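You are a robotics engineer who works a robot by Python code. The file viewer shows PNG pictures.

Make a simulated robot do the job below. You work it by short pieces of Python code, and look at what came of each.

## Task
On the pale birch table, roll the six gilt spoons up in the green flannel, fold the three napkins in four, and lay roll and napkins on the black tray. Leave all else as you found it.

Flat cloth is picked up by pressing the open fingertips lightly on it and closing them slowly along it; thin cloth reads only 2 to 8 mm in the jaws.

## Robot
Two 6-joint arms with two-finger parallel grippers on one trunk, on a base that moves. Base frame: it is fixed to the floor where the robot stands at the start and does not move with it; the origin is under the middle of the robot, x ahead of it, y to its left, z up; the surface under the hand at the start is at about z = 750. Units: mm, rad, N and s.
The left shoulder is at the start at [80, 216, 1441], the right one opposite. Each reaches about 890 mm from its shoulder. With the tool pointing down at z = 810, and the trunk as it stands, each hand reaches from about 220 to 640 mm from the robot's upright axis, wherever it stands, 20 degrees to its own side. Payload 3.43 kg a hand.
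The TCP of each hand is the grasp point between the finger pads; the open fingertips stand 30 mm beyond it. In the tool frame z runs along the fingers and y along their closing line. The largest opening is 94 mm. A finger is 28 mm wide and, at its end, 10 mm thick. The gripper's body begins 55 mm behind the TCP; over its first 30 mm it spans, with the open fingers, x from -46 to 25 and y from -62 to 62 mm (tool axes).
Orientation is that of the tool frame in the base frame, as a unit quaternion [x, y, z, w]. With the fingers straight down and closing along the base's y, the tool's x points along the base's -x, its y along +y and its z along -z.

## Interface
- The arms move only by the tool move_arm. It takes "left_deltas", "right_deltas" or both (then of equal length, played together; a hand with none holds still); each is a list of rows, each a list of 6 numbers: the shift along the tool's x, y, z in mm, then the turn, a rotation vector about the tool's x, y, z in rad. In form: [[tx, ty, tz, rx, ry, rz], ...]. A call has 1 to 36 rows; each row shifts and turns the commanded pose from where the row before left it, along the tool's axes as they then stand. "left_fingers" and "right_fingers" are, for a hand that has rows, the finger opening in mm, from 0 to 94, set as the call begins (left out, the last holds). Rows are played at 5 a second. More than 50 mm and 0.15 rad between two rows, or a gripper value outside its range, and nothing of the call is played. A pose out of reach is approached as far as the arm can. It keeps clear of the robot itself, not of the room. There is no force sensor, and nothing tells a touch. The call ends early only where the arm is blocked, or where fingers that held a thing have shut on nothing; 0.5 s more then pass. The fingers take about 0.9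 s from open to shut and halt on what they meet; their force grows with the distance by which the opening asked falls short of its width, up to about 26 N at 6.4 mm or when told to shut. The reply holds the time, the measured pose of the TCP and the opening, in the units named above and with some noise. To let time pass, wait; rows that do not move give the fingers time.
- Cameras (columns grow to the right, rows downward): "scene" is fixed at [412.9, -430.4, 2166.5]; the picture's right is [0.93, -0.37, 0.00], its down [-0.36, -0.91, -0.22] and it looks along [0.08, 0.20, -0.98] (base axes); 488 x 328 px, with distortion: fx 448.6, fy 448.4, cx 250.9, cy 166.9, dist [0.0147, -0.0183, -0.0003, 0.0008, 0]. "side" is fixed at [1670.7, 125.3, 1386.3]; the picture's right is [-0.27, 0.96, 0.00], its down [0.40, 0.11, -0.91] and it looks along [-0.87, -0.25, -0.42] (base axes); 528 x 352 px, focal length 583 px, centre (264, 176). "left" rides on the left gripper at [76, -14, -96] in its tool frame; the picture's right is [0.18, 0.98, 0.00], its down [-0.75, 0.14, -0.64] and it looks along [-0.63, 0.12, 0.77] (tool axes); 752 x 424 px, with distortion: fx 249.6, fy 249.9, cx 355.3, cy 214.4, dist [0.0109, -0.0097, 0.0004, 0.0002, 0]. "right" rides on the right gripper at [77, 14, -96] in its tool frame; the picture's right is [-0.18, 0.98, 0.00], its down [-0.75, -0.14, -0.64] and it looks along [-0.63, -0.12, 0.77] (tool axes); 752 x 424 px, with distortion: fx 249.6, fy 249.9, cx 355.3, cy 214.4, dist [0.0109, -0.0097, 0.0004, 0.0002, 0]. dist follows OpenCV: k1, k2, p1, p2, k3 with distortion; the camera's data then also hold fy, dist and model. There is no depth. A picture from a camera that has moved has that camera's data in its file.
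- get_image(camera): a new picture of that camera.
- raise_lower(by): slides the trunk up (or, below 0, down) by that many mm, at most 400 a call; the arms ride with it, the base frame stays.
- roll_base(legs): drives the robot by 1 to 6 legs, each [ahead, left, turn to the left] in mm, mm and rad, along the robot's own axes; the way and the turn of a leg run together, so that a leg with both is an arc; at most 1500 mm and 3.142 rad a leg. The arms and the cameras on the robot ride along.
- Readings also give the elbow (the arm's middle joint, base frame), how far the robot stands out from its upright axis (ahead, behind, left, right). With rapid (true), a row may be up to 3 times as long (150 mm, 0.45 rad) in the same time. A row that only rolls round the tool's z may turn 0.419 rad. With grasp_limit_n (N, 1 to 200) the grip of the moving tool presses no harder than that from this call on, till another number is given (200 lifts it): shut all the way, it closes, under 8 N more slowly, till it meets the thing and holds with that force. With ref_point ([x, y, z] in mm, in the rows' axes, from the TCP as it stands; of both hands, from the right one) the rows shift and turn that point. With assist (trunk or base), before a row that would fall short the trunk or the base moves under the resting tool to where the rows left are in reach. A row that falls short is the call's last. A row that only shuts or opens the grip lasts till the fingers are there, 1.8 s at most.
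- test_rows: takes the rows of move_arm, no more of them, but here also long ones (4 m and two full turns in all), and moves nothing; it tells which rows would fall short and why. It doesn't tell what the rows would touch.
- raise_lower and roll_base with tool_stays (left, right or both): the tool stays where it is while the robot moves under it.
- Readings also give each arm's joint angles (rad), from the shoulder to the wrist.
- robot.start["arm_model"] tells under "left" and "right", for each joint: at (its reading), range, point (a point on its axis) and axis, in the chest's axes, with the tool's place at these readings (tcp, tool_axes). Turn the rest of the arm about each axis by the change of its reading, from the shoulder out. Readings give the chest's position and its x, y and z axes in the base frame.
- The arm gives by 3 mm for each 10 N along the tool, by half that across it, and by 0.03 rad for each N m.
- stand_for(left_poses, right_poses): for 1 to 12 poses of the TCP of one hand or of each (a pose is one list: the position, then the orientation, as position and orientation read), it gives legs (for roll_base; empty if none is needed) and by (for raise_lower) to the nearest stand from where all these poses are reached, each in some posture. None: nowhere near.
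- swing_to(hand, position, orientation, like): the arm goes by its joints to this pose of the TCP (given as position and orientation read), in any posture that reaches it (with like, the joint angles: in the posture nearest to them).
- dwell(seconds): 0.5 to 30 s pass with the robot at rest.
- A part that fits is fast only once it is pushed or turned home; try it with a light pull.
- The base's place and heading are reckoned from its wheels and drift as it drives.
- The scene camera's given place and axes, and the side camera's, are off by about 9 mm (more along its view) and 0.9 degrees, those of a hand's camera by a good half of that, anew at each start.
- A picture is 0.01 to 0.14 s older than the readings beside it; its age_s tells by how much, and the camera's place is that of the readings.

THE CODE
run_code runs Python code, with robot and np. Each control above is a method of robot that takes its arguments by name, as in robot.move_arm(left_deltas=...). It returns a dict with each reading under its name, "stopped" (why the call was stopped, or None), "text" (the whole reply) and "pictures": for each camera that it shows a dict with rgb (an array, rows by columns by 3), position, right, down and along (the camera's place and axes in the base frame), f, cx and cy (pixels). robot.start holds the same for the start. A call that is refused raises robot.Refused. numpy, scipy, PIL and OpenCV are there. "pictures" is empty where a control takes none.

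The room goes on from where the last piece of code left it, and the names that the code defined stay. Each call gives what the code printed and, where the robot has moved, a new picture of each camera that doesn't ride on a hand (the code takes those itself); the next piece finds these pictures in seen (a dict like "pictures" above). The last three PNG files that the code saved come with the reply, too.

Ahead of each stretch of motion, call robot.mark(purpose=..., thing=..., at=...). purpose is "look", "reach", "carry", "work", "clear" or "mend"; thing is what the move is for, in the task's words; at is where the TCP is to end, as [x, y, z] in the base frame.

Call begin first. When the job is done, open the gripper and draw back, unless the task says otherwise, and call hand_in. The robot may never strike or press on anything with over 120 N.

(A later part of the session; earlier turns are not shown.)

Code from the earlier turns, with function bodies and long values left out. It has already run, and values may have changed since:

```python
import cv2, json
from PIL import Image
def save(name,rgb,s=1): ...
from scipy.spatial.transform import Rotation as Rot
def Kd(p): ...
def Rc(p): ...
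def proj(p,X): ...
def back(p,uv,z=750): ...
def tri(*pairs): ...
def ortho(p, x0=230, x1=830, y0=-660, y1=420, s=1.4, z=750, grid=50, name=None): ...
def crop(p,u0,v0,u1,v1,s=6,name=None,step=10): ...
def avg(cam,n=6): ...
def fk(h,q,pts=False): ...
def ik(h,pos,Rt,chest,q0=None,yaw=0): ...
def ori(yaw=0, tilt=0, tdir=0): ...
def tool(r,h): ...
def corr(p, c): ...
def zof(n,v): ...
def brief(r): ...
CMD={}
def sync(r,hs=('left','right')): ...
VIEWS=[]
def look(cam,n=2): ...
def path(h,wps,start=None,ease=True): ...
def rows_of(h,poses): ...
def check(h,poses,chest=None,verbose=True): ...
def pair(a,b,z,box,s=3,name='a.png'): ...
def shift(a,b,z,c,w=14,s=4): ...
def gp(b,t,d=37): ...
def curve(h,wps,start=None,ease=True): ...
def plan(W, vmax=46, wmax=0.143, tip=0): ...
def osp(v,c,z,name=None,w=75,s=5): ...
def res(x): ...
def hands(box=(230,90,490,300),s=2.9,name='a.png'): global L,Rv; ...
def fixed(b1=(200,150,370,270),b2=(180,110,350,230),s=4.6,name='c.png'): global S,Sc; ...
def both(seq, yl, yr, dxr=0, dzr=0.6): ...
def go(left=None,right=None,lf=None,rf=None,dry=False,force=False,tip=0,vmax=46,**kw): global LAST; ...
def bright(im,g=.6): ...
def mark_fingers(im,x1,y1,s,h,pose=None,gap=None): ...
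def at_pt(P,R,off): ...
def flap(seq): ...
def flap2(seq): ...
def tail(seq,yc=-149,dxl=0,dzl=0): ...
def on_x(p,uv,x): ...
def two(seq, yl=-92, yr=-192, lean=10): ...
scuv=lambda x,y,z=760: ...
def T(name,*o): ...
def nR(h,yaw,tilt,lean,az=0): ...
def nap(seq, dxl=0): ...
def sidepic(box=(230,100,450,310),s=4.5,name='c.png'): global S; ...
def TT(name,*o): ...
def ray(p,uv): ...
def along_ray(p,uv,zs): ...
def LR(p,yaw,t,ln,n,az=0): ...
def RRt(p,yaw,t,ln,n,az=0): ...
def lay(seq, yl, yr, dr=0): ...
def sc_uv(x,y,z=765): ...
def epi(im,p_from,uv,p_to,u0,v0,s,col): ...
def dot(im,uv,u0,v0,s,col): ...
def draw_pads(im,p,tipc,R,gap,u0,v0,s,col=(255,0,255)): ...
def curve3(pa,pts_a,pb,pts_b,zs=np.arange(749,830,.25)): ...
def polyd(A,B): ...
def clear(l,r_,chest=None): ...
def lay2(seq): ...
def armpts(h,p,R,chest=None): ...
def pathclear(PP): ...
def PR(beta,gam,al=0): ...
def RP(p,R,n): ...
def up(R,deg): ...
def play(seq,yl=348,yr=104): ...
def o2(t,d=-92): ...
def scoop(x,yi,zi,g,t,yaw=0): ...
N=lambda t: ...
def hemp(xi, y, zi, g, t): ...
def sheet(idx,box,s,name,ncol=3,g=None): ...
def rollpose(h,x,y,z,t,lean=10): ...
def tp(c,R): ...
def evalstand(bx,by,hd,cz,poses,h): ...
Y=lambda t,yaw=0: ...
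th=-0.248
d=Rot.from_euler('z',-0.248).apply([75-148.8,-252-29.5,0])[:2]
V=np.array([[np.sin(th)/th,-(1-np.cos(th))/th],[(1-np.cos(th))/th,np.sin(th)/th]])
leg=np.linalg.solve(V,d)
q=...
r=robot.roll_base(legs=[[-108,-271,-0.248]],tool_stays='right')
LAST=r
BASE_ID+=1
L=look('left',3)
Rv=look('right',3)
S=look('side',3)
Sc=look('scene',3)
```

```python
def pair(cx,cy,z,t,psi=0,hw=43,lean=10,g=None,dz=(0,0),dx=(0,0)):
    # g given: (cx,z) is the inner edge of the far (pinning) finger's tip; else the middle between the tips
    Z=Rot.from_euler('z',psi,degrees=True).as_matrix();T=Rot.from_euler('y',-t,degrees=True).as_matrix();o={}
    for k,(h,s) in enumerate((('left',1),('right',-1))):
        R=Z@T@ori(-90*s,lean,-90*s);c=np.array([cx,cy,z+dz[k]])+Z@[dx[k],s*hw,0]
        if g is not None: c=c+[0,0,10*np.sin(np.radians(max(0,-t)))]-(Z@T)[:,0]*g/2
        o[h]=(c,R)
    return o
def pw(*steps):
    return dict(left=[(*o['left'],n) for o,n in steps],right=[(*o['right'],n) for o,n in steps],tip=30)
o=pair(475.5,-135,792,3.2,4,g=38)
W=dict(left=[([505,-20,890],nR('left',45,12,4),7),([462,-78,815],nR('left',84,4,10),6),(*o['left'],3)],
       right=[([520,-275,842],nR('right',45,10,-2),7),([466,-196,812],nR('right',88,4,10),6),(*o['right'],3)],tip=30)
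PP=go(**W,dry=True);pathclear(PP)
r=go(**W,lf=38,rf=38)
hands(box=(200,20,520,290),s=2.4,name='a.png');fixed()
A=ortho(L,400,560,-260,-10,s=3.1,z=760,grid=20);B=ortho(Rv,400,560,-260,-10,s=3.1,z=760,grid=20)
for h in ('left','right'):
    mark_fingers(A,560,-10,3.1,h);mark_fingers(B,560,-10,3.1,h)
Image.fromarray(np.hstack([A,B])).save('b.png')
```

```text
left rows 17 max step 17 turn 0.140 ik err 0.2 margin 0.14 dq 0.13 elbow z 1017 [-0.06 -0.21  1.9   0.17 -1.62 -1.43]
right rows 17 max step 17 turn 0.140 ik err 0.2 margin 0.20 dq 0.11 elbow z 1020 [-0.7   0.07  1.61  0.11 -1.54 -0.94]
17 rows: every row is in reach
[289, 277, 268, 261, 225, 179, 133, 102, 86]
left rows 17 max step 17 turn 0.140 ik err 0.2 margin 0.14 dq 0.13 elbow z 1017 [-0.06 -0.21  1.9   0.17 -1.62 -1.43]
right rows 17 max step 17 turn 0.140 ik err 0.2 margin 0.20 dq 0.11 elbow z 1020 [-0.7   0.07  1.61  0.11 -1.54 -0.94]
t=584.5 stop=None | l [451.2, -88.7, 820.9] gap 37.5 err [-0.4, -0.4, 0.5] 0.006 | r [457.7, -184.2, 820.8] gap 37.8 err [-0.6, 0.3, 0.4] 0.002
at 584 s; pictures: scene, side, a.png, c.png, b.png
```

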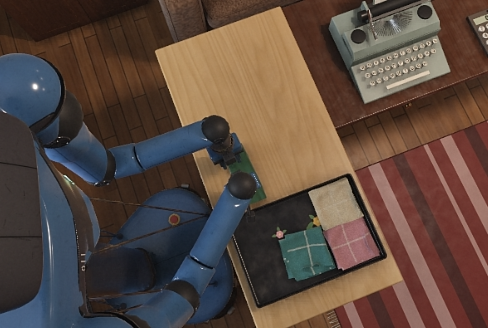

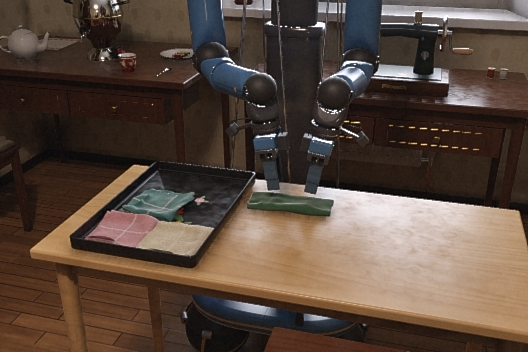

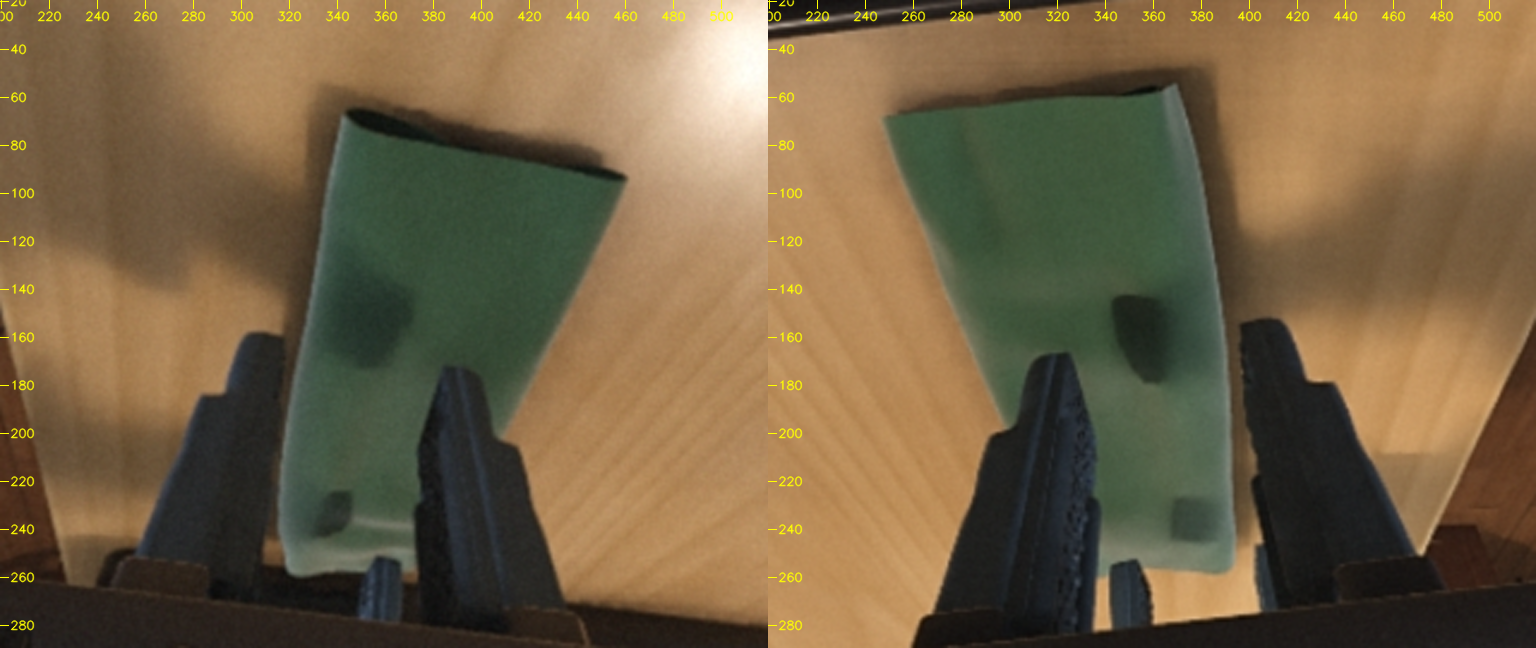

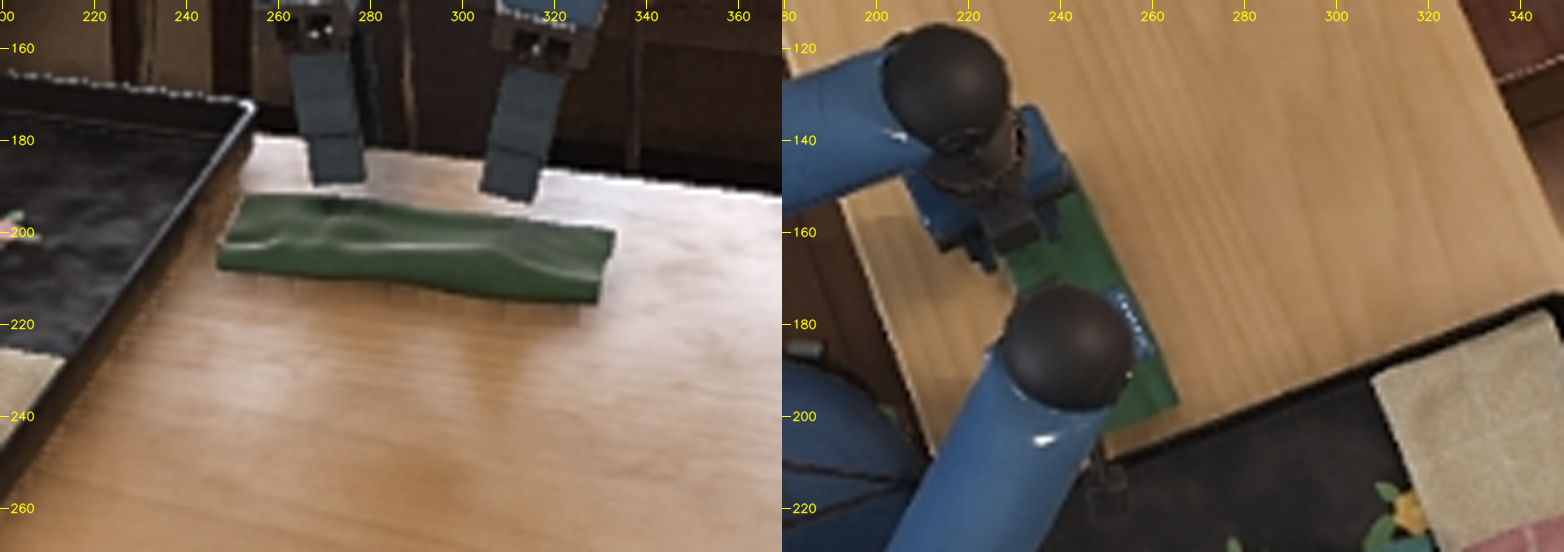

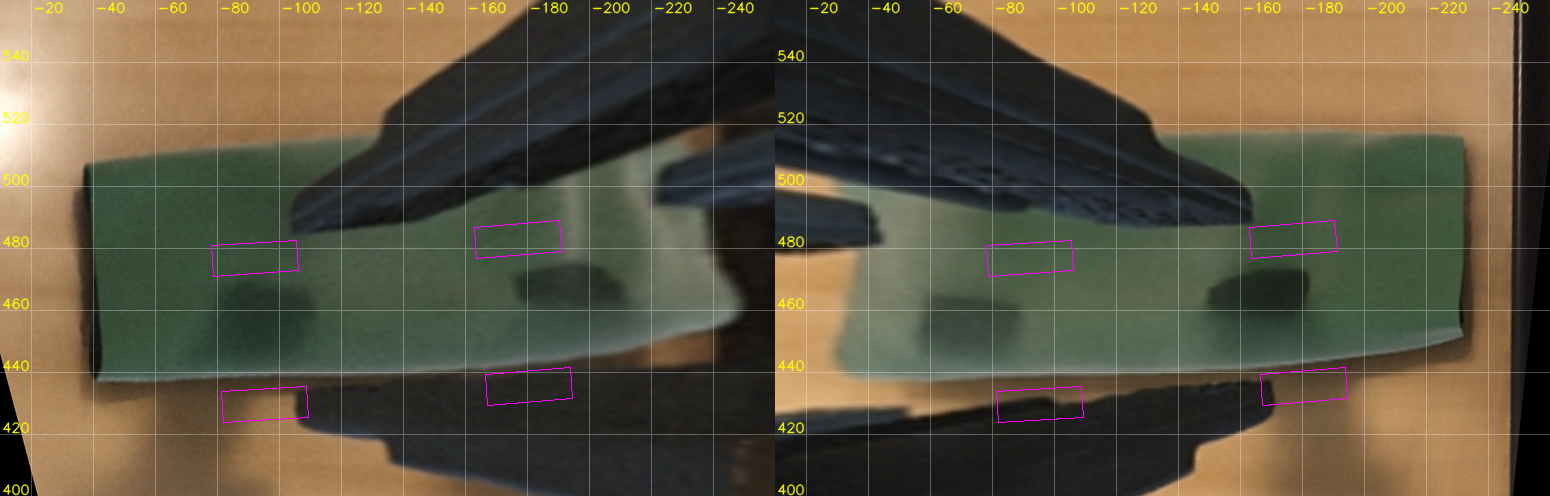

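```python
cx,cy,ps=472.5,-135,3
r=go(**pw((pair(cx,cy,768,3.2,ps,g=38),2),(pair(cx,cy,758.5,3.2,ps,g=38),3)))
e=[r[h+'_position'][2]-CMD[h][0][2] for h in ('left','right')];print(e)
if max(e)<1.3:
    r=go(**pw((pair(cx,cy,755.2,3.2,ps,g=38),2)))
hands(box=(220,30,500,290),s=2.7,name='a.png');fixed()
```

```text
t=585.8 stop=None | l [448.5, -87.8, 787.6] gap 37.5 err [-0.9, 0.1, 0.7] 0.007 | r [455.2, -183.6, 791.1] gap 38.0 err [0.8, 0.6, 4.2] 0.012
[np.float64(0.6624424301746785), np.float64(4.1624424301746785)]
at 586 s; pictures: scene, side, a.png, c.png
```

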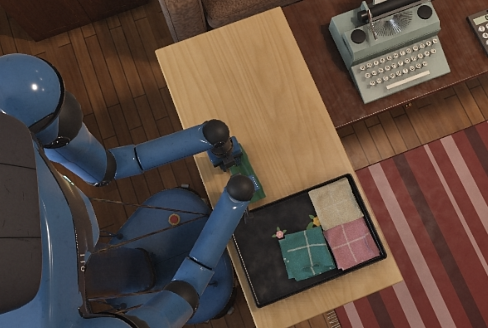

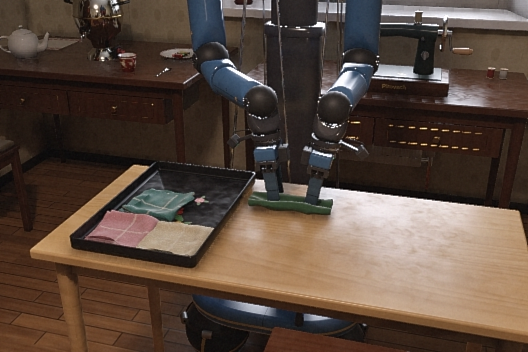

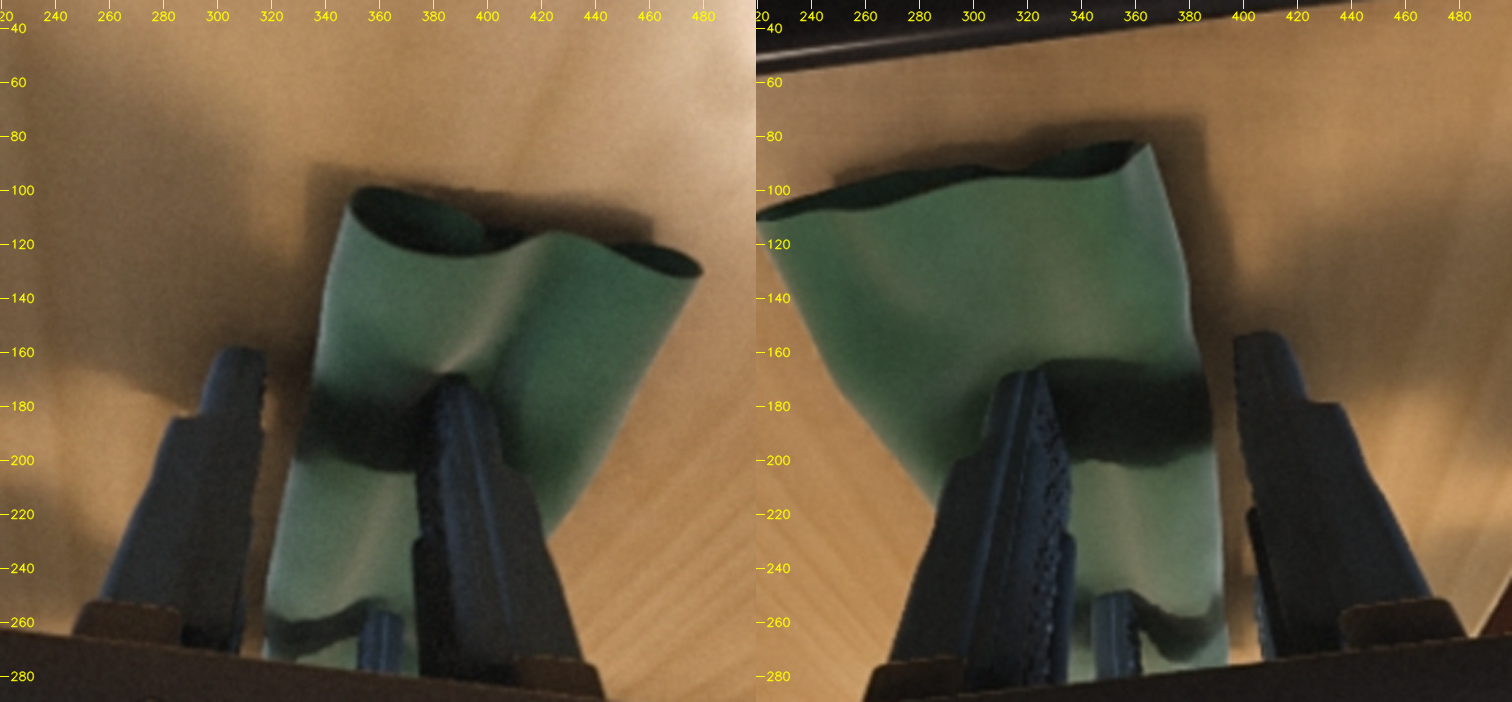

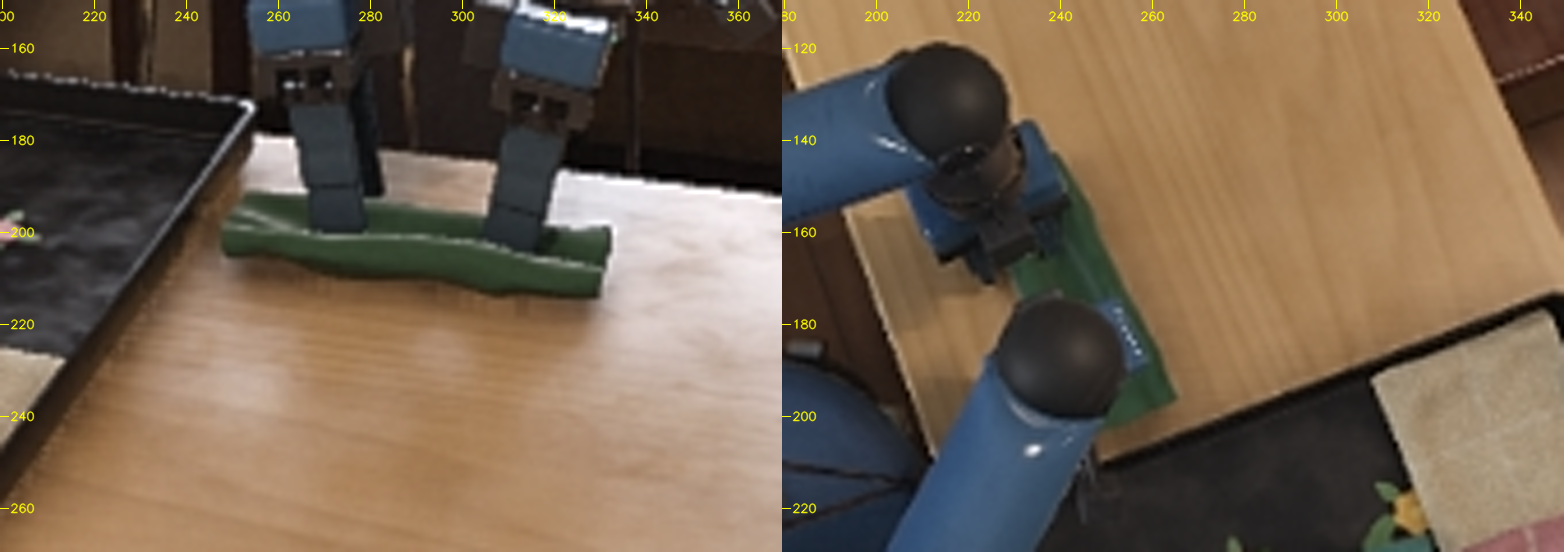

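```python
oR=pair(cx,cy,761.6,12.5,ps,g=38)['right'];oL=pair(cx,cy,756,4,ps,g=38)['left']
r=go(left=[(*oL,3)],right=[(*oR,3)],tip=30)
L=look('left',30);Rv=look('right',30)
def lift(im,m=80,g=.6): return (np.clip(im.astype(float)/m,0,1)**g*255).astype(np.uint8)
Image.fromarray(lift(crop(L,335,80,495,160,9,step=10))).save('a.png')
Image.fromarray(lift(crop(Rv,215,60,385,140,9,step=10))).save('b.png')
Image.fromarray(np.hstack([lift(crop(VIEWS[i],310,70,410,200,5,step=20),120) for i in (189,193,197)])).save('c.png')
```

```text
t=587.4 stop=None | l [448.2, -87.9, 785.7] gap 37.5 err [-0.8, 0.1, 1.6] 0.002 | r [449.4, -184.1, 787.5] gap 38.0 err [-0.7, 0.3, 1.2] 0.004
at 587 s; pictures: scene, side, a.png, b.png, c.png
```

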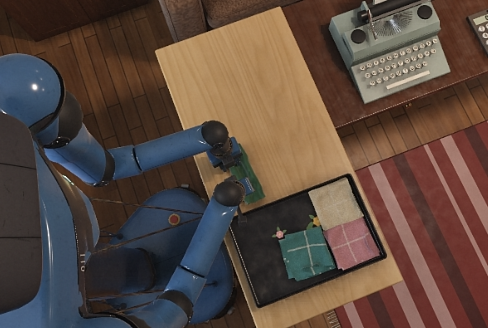

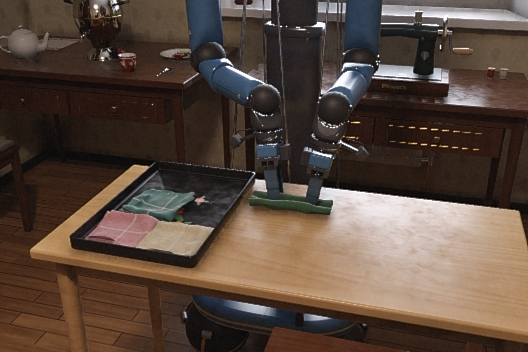

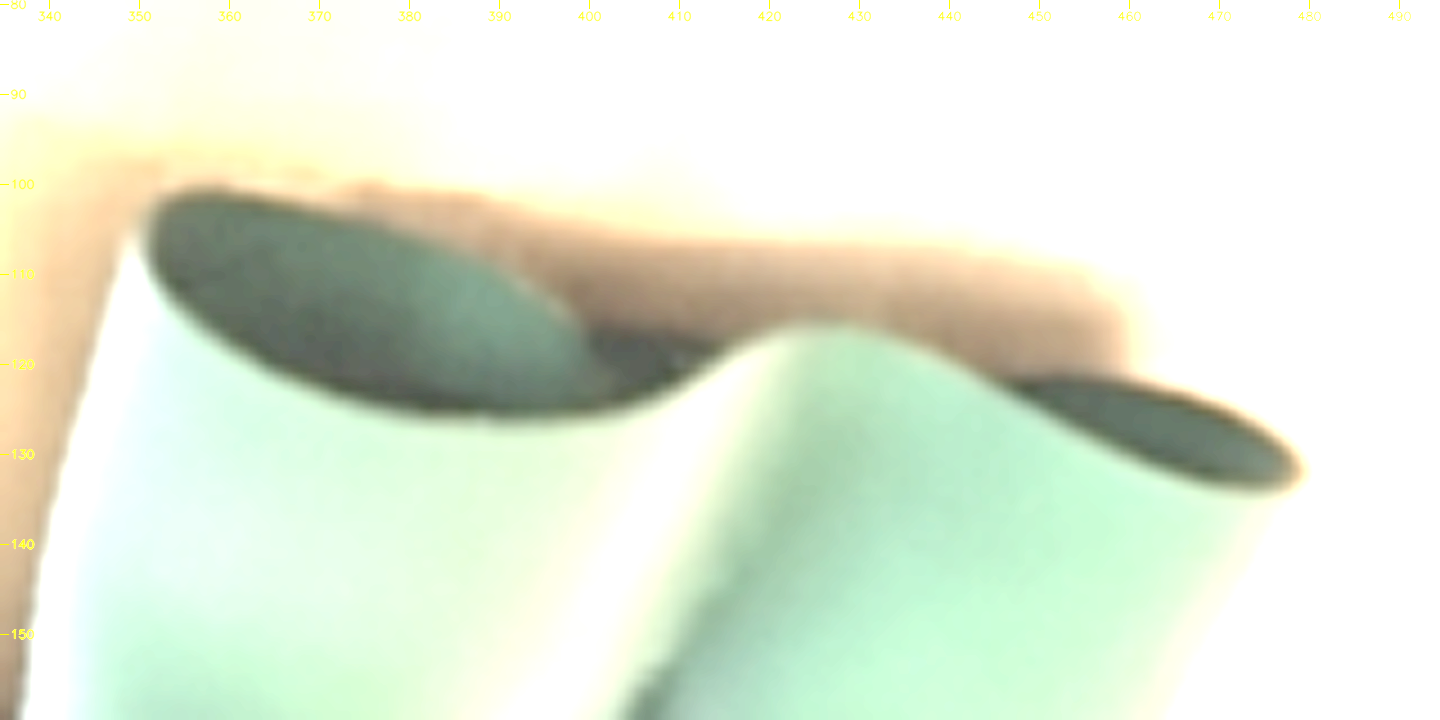

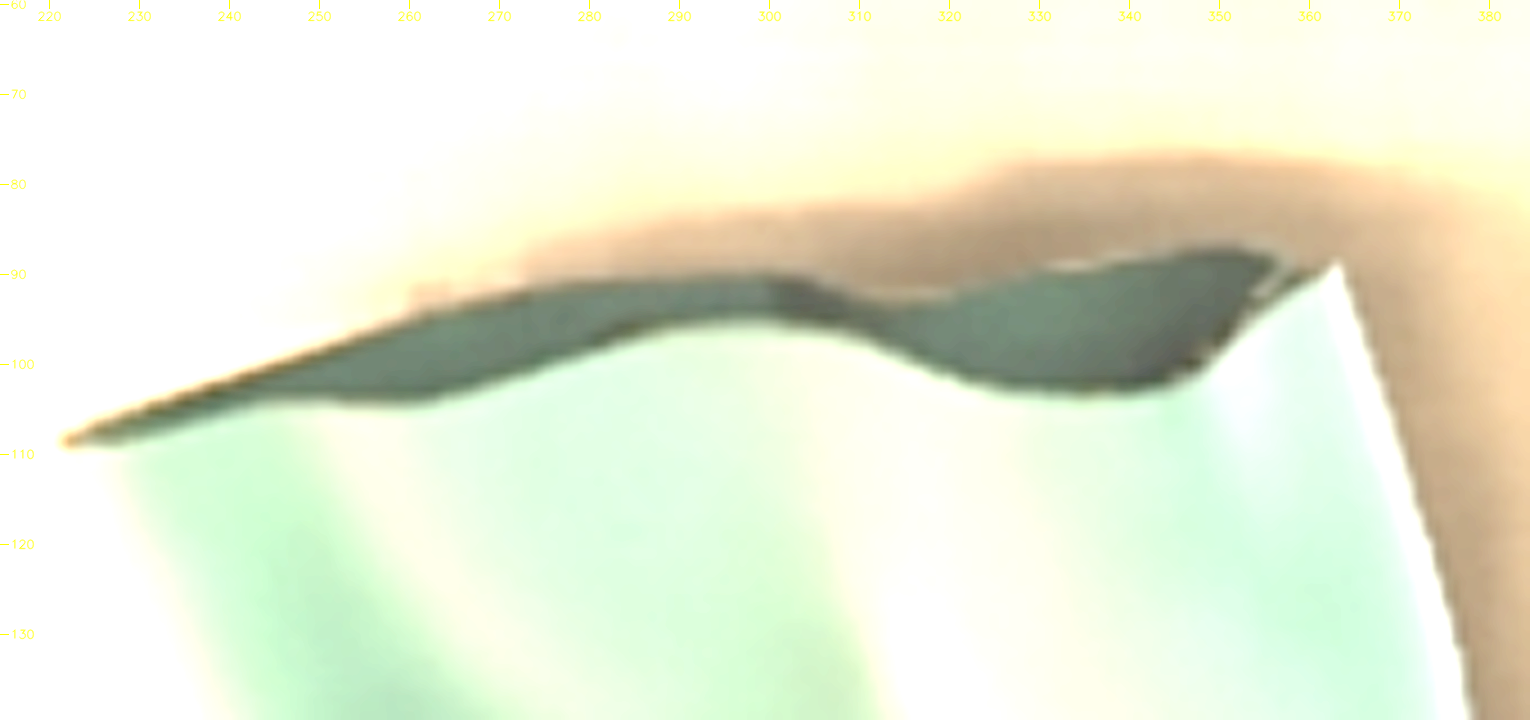

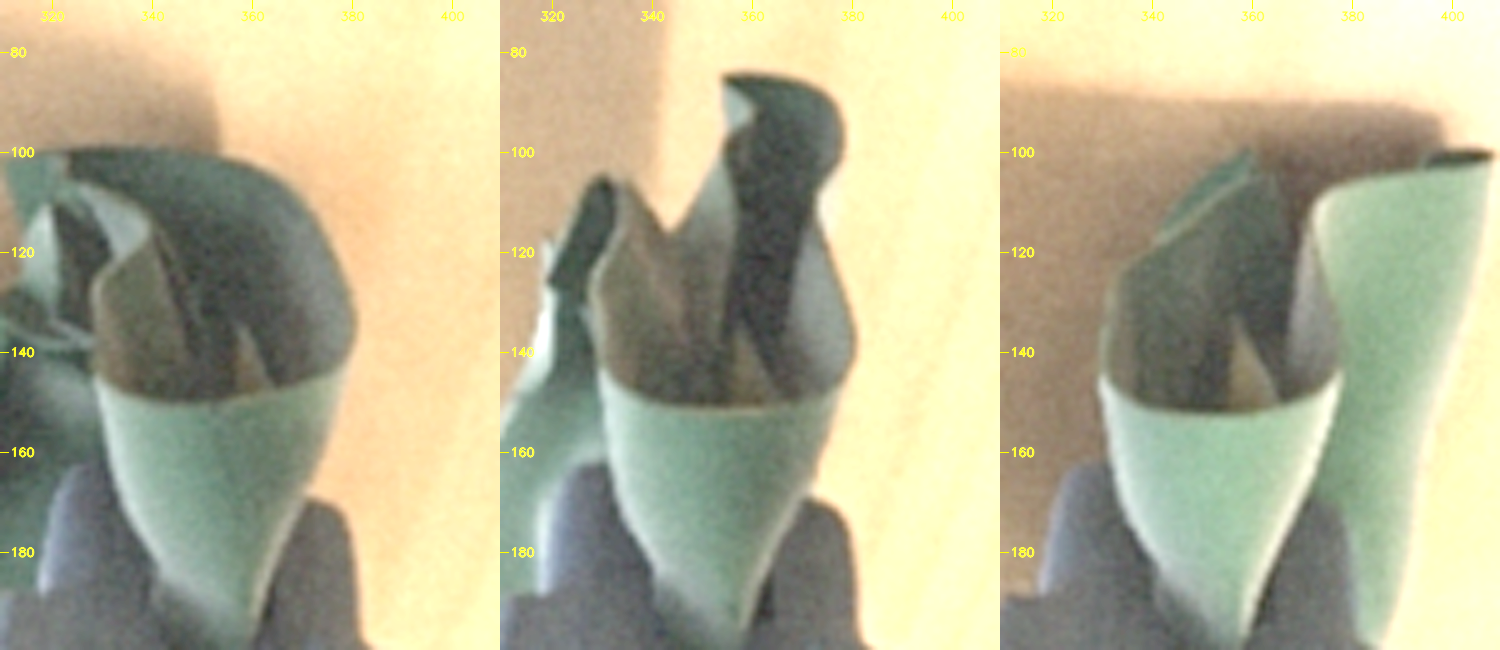

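```python
def pp2(g,zl,tl,zr,tr,n,dxx=0):
    return dict(left=[(*pair(cx+dxx,cy,zl,tl,ps,g=g)['left'],n)],right=[(*pair(cx+dxx,cy,zr,tr,ps,g=g)['right'],n)],tip=30)
r=go(**pp2(27,756,4,761.6,13,4),lf=28,rf=28,grasp_limit_n=7.5)
hands(box=(240,60,480,250),s=3.1,name='a.png')
r=go(**pp2(19,756.2,-15,761.6,-8,5),lf=20,rf=20)
hands(box=(240,60,480,250),s=3.1,name='b.png');fixed()
```

```text
t=588.5 stop=None | l [453.7, -88.3, 785.7] gap 26.0 err [-0.8, -0.6, 1.2] 0.007 | r [454.2, -184.2, 788.2] gap 27.5 err [-1.1, -0.0, 0.8] 0.006
t=590.0 stop=None | l [467.3, -87.3, 790.9] gap 20.0 err [-1.1, -0.4, 1.1] 0.003 | r [469.7, -183.2, 795.4] gap 20.2 err [-0.0, 0.2, 1.8] 0.002
at 590 s; pictures: scene, side, a.png, b.png, c.png
```

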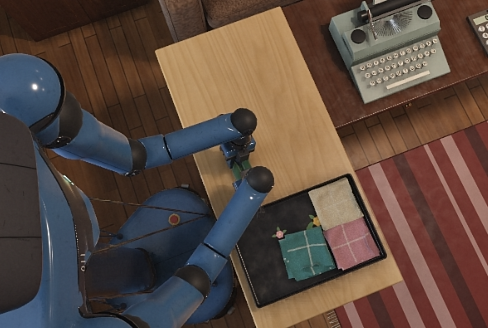

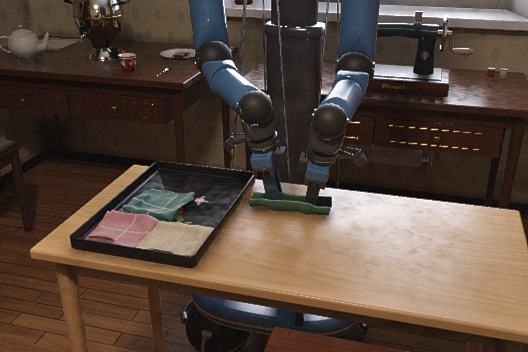

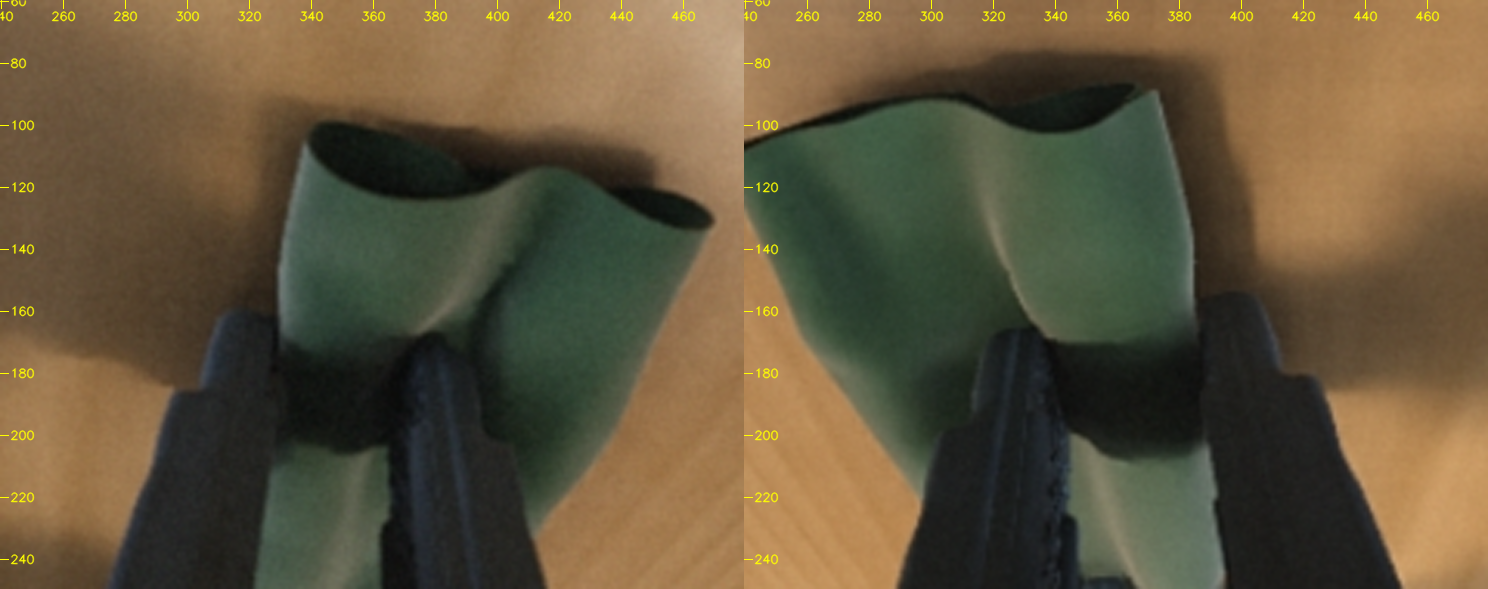

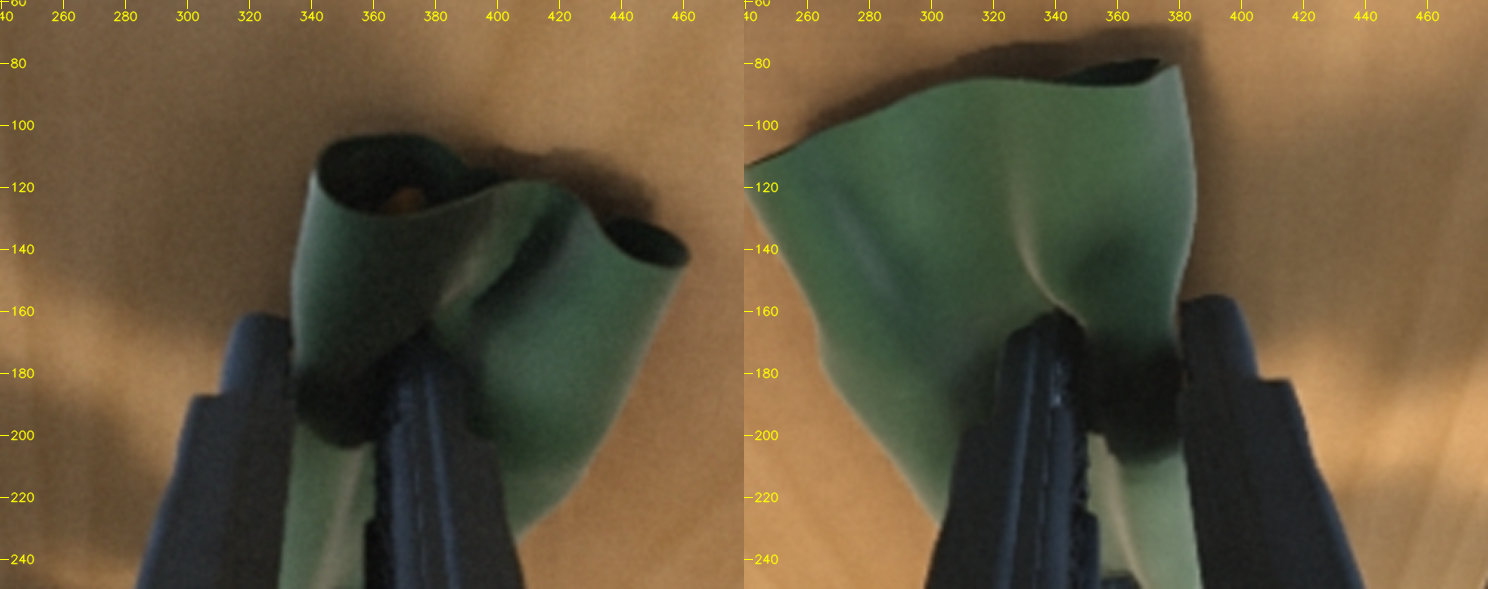

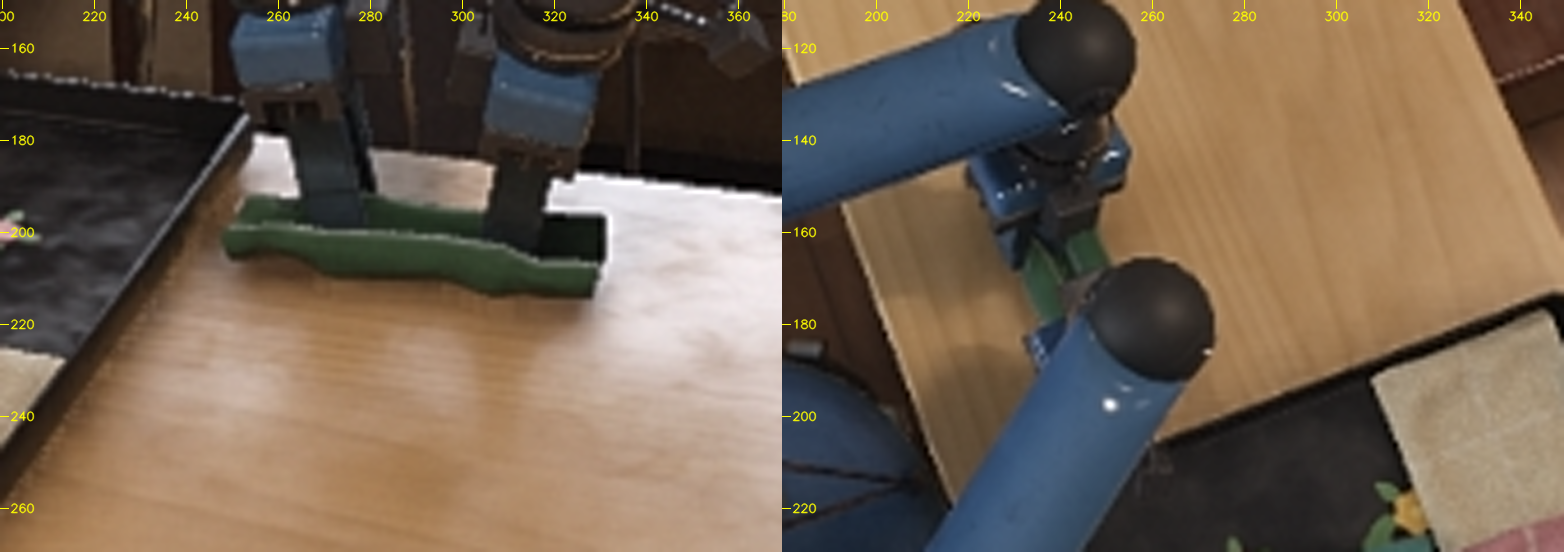

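```python
L=look('left',30);Rv=look('right',20)
Image.fromarray(lift(crop(L,325,85,475,165,9,step=10),60,.7)).save('a.png')
print(L['position'],[back(L,(370,124),z).round(1) for z in (751,756,762,770)])
print([back(L,(365,103),z).round(1) for z in (751,756,762,770)],[back(L,(365,129),z).round(1) for z in (762,770,778)])
```

```text
[473.11543702  14.45174405 876.71867658] [array([461.2, -57.2, 751. ]), array([461.7, -54.3, 756. ]), array([462.3, -50.9, 762. ]), array([463. , -46.3, 770. ])]
[array([455.4, -47.3, 751. ]), array([456.1, -44.9, 756. ]), array([457. , -41.9, 762. ]), array([458.1, -38. , 770. ])] [array([460.6, -54.5, 762. ]), array([461.5, -49.7, 770. ]), array([462.4, -44.9, 778. ])]
at 590 s; pictures: a.png
```

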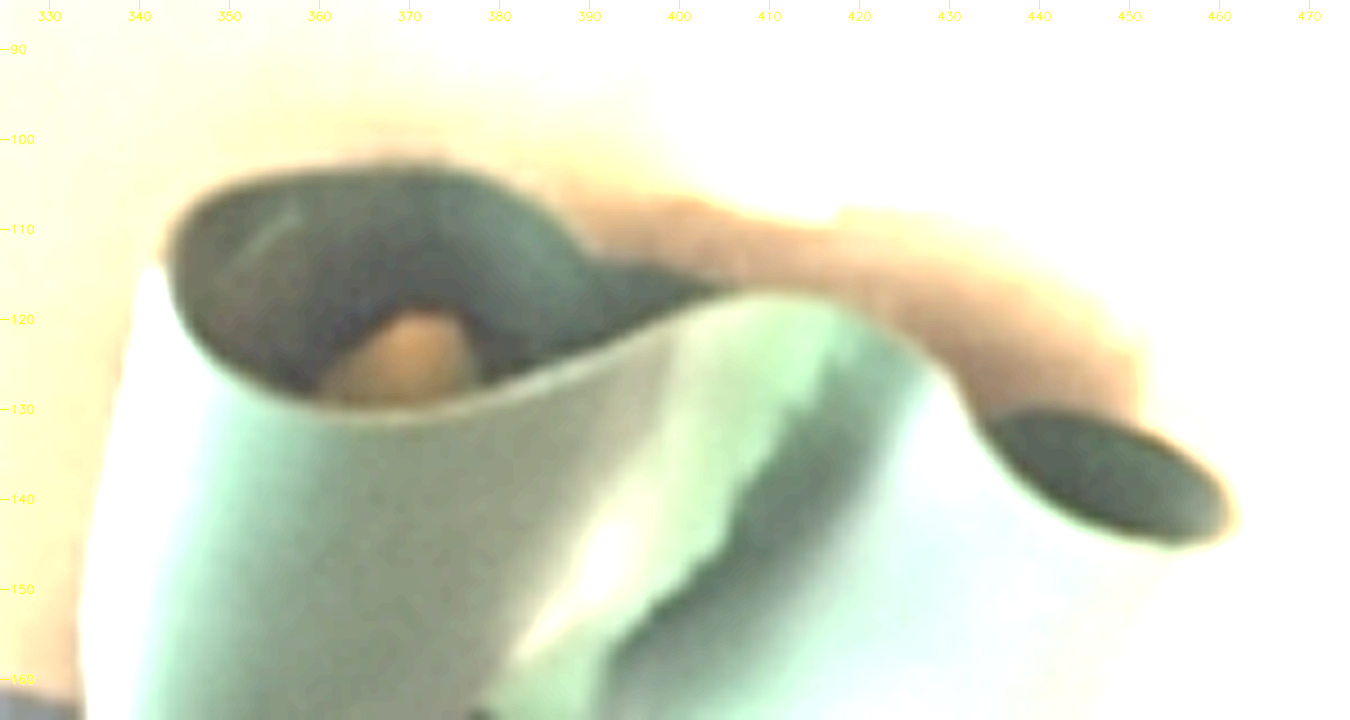

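```python
r=go(**pp2(4,757,-6,762.3,-3,6,dxx=-1),lf=0,rf=0,grasp_limit_n=7.9)
hands(box=(240,60,480,250),s=3.1,name='b.png');fixed()
print(LAST['left_finger_gap'],LAST['right_finger_gap'])
```

```text
left rows 6 max step 1 turn 0.038 ik err 0.1 margin 0.20 dq 0.03 elbow z 1017 [-0.04 -0.06  1.66  0.18 -1.68 -1.46]
right rows 6 max step 1 turn 0.021 ik err 0.1 margin 0.43 dq 0.02 elbow z 1030 [-0.65  0.16  1.41  0.17 -1.52 -0.97]
t=591.9 stop=None | l [468.9, -86.9, 789.0] gap 8.0 err [-1.2, -0.1, 1.4] 0.005 | r [473.9, -182.8, 794.6] gap 6.5 err [0.3, 0.4, 2.2] 0.005
8.0 6.5
at 592 s; pictures: scene, side, b.png, c.png
```

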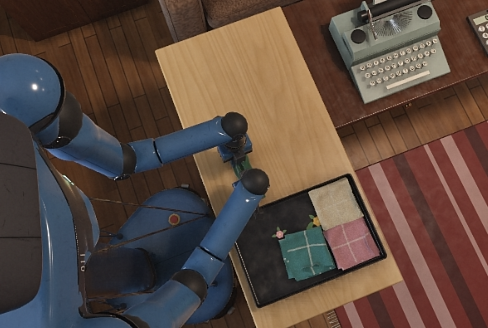

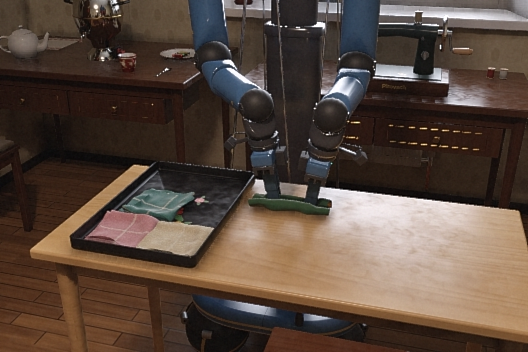

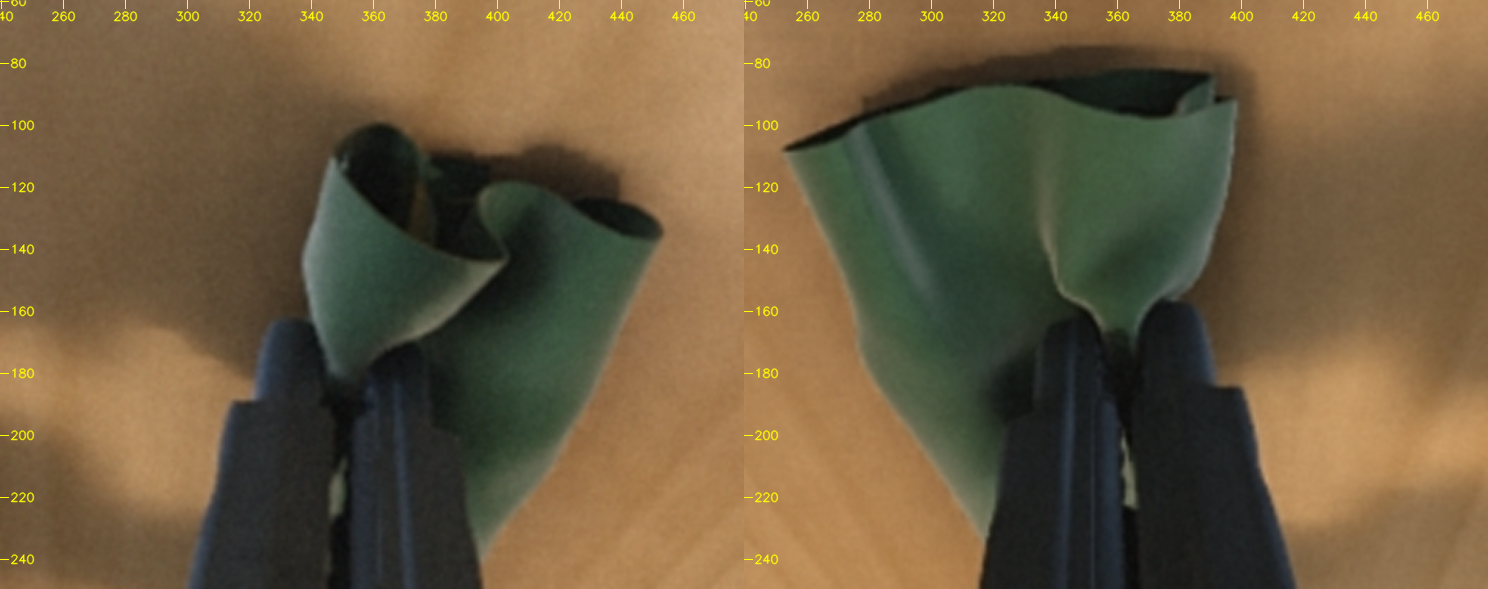

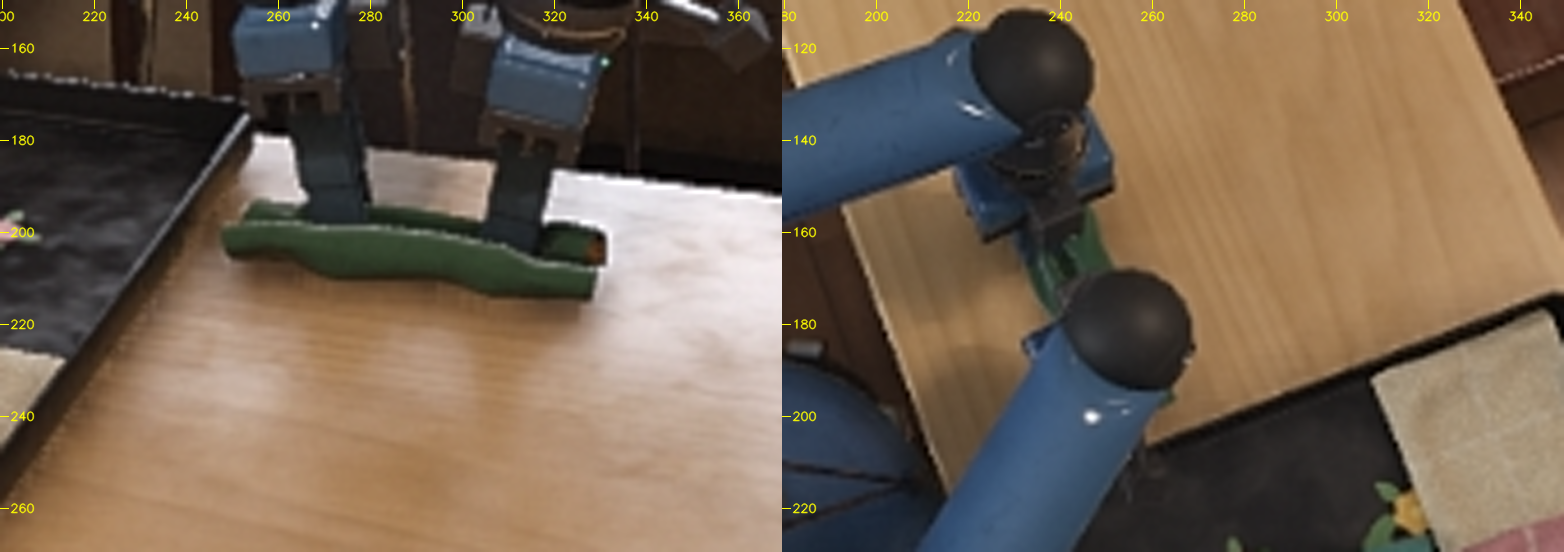

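```python
robot.mark(purpose='carry',thing='flannel roll',at=[425,-375,805])
r=go(**pw((pair(470,cy,767,-2,ps,dz=(-2,1)),3),(pair(476,cy,786,0,ps),4)),grasp_limit_n=12)
L=look('left',8);Rv=look('right',8)
Image.fromarray(np.hstack([lift(crop(L,270,50,470,220,3.8,step=20),150,.65),lift(crop(Rv,240,40,440,210,3.8,step=20),150,.65)])).save('a.png')
sidepic((220,150,360,235),9)
```

```text
left rows 7 max step 7 turn 0.031 ik err 0.2 margin 0.33 dq 0.03 elbow z 1017 [-0.05 -0.11  1.8   0.17 -1.67 -1.46]
right rows 7 max step 6 turn 0.012 ik err 0.1 margin 0.45 dq 0.02 elbow z 1028 [-0.66  0.15  1.51  0.14 -1.55 -0.96]
t=593.7 stop=None | l [472.8, -87.2, 815.6] gap 6.8 err [-0.7, -0.3, 0.1] 0.005 | r [478.4, -182.4, 815.8] gap 6.0 err [-0.1, 0.7, 0.3] 0.005
at 594 s; pictures: scene, side, a.png, c.png
```

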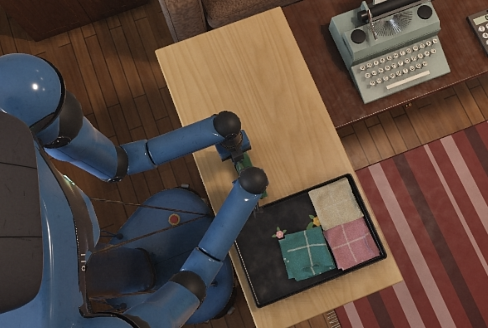

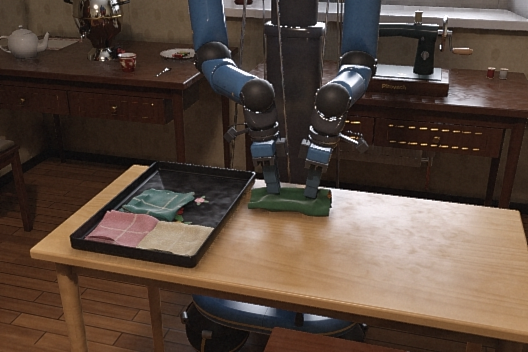

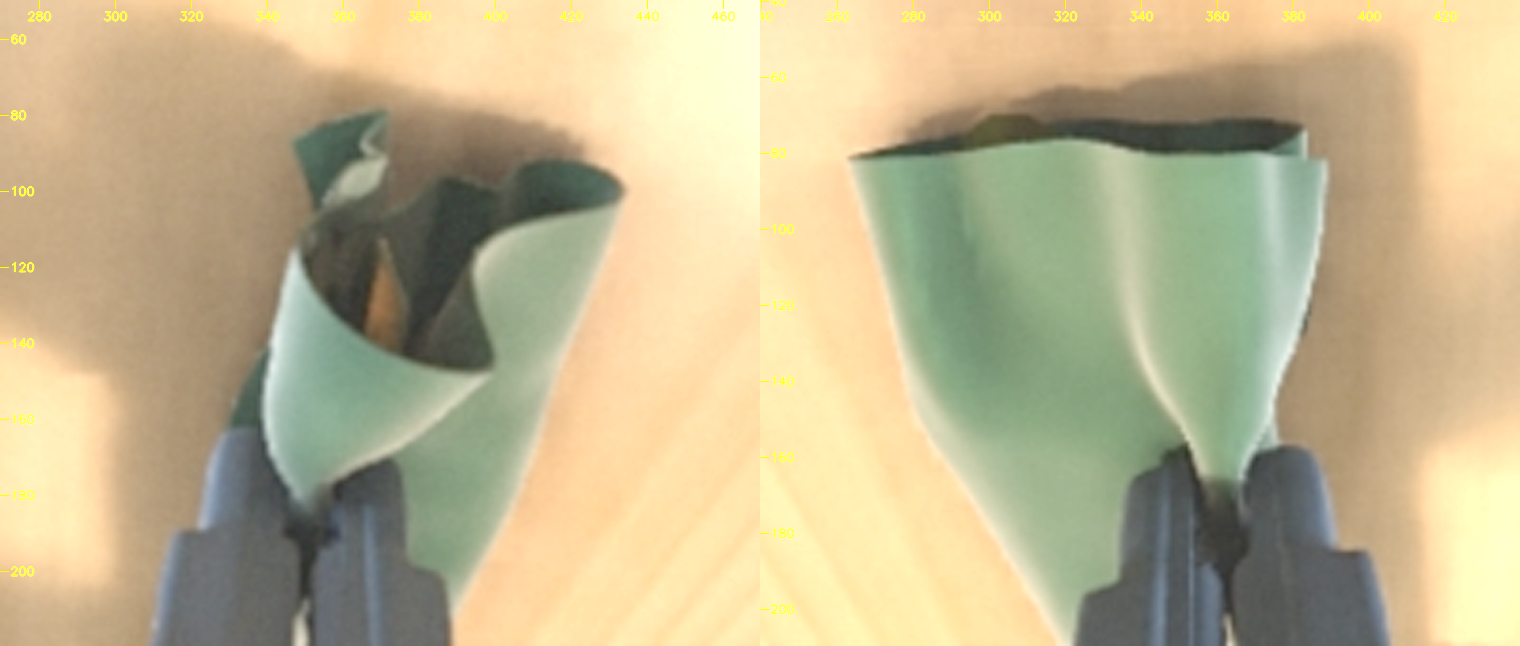

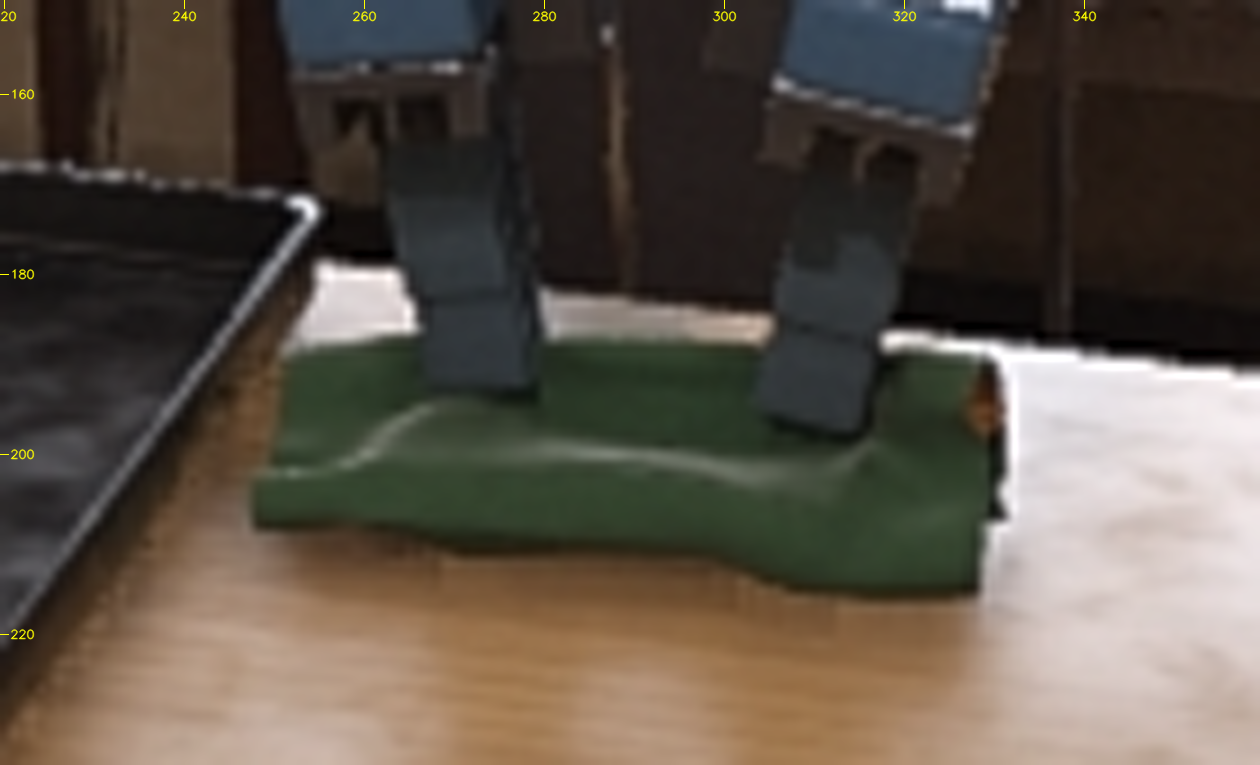

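```python
print([back(Rv,(305,70.5),z).round(1) for z in (755,762,770)],[back(Rv,(305,78),z).round(1) for z in (762,770,776)])
r=go(**pw((pair(482,cy,806,0,ps),4)))
L=look('left',8);Rv=look('right',8)
Image.fromarray(np.hstack([lift(crop(L,270,40,470,210,3.8,step=20),150,.65),lift(crop(Rv,240,30,440,200,3.8,step=20),150,.65)])).save('a.png')
sidepic((220,150,360,235),9)
```

```text
[array([ 501.9, -227.4,  755. ]), array([ 500.6, -229.7,  762. ]), array([ 499. , -232.4,  770. ])] [array([ 501.5, -226.3,  762. ]), array([ 499.9, -229.2,  770. ]), array([ 498.7, -231.3,  776. ])]
t=594.8 stop=None | l [479.1, -87.0, 835.9] gap 6.8 err [-0.4, -0.1, 0.4] 0.006 | r [484.4, -182.6, 836.0] gap 6.0 err [-0.1, 0.5, 0.5] 0.004
at 595 s; pictures: scene, side, a.png, c.png
```

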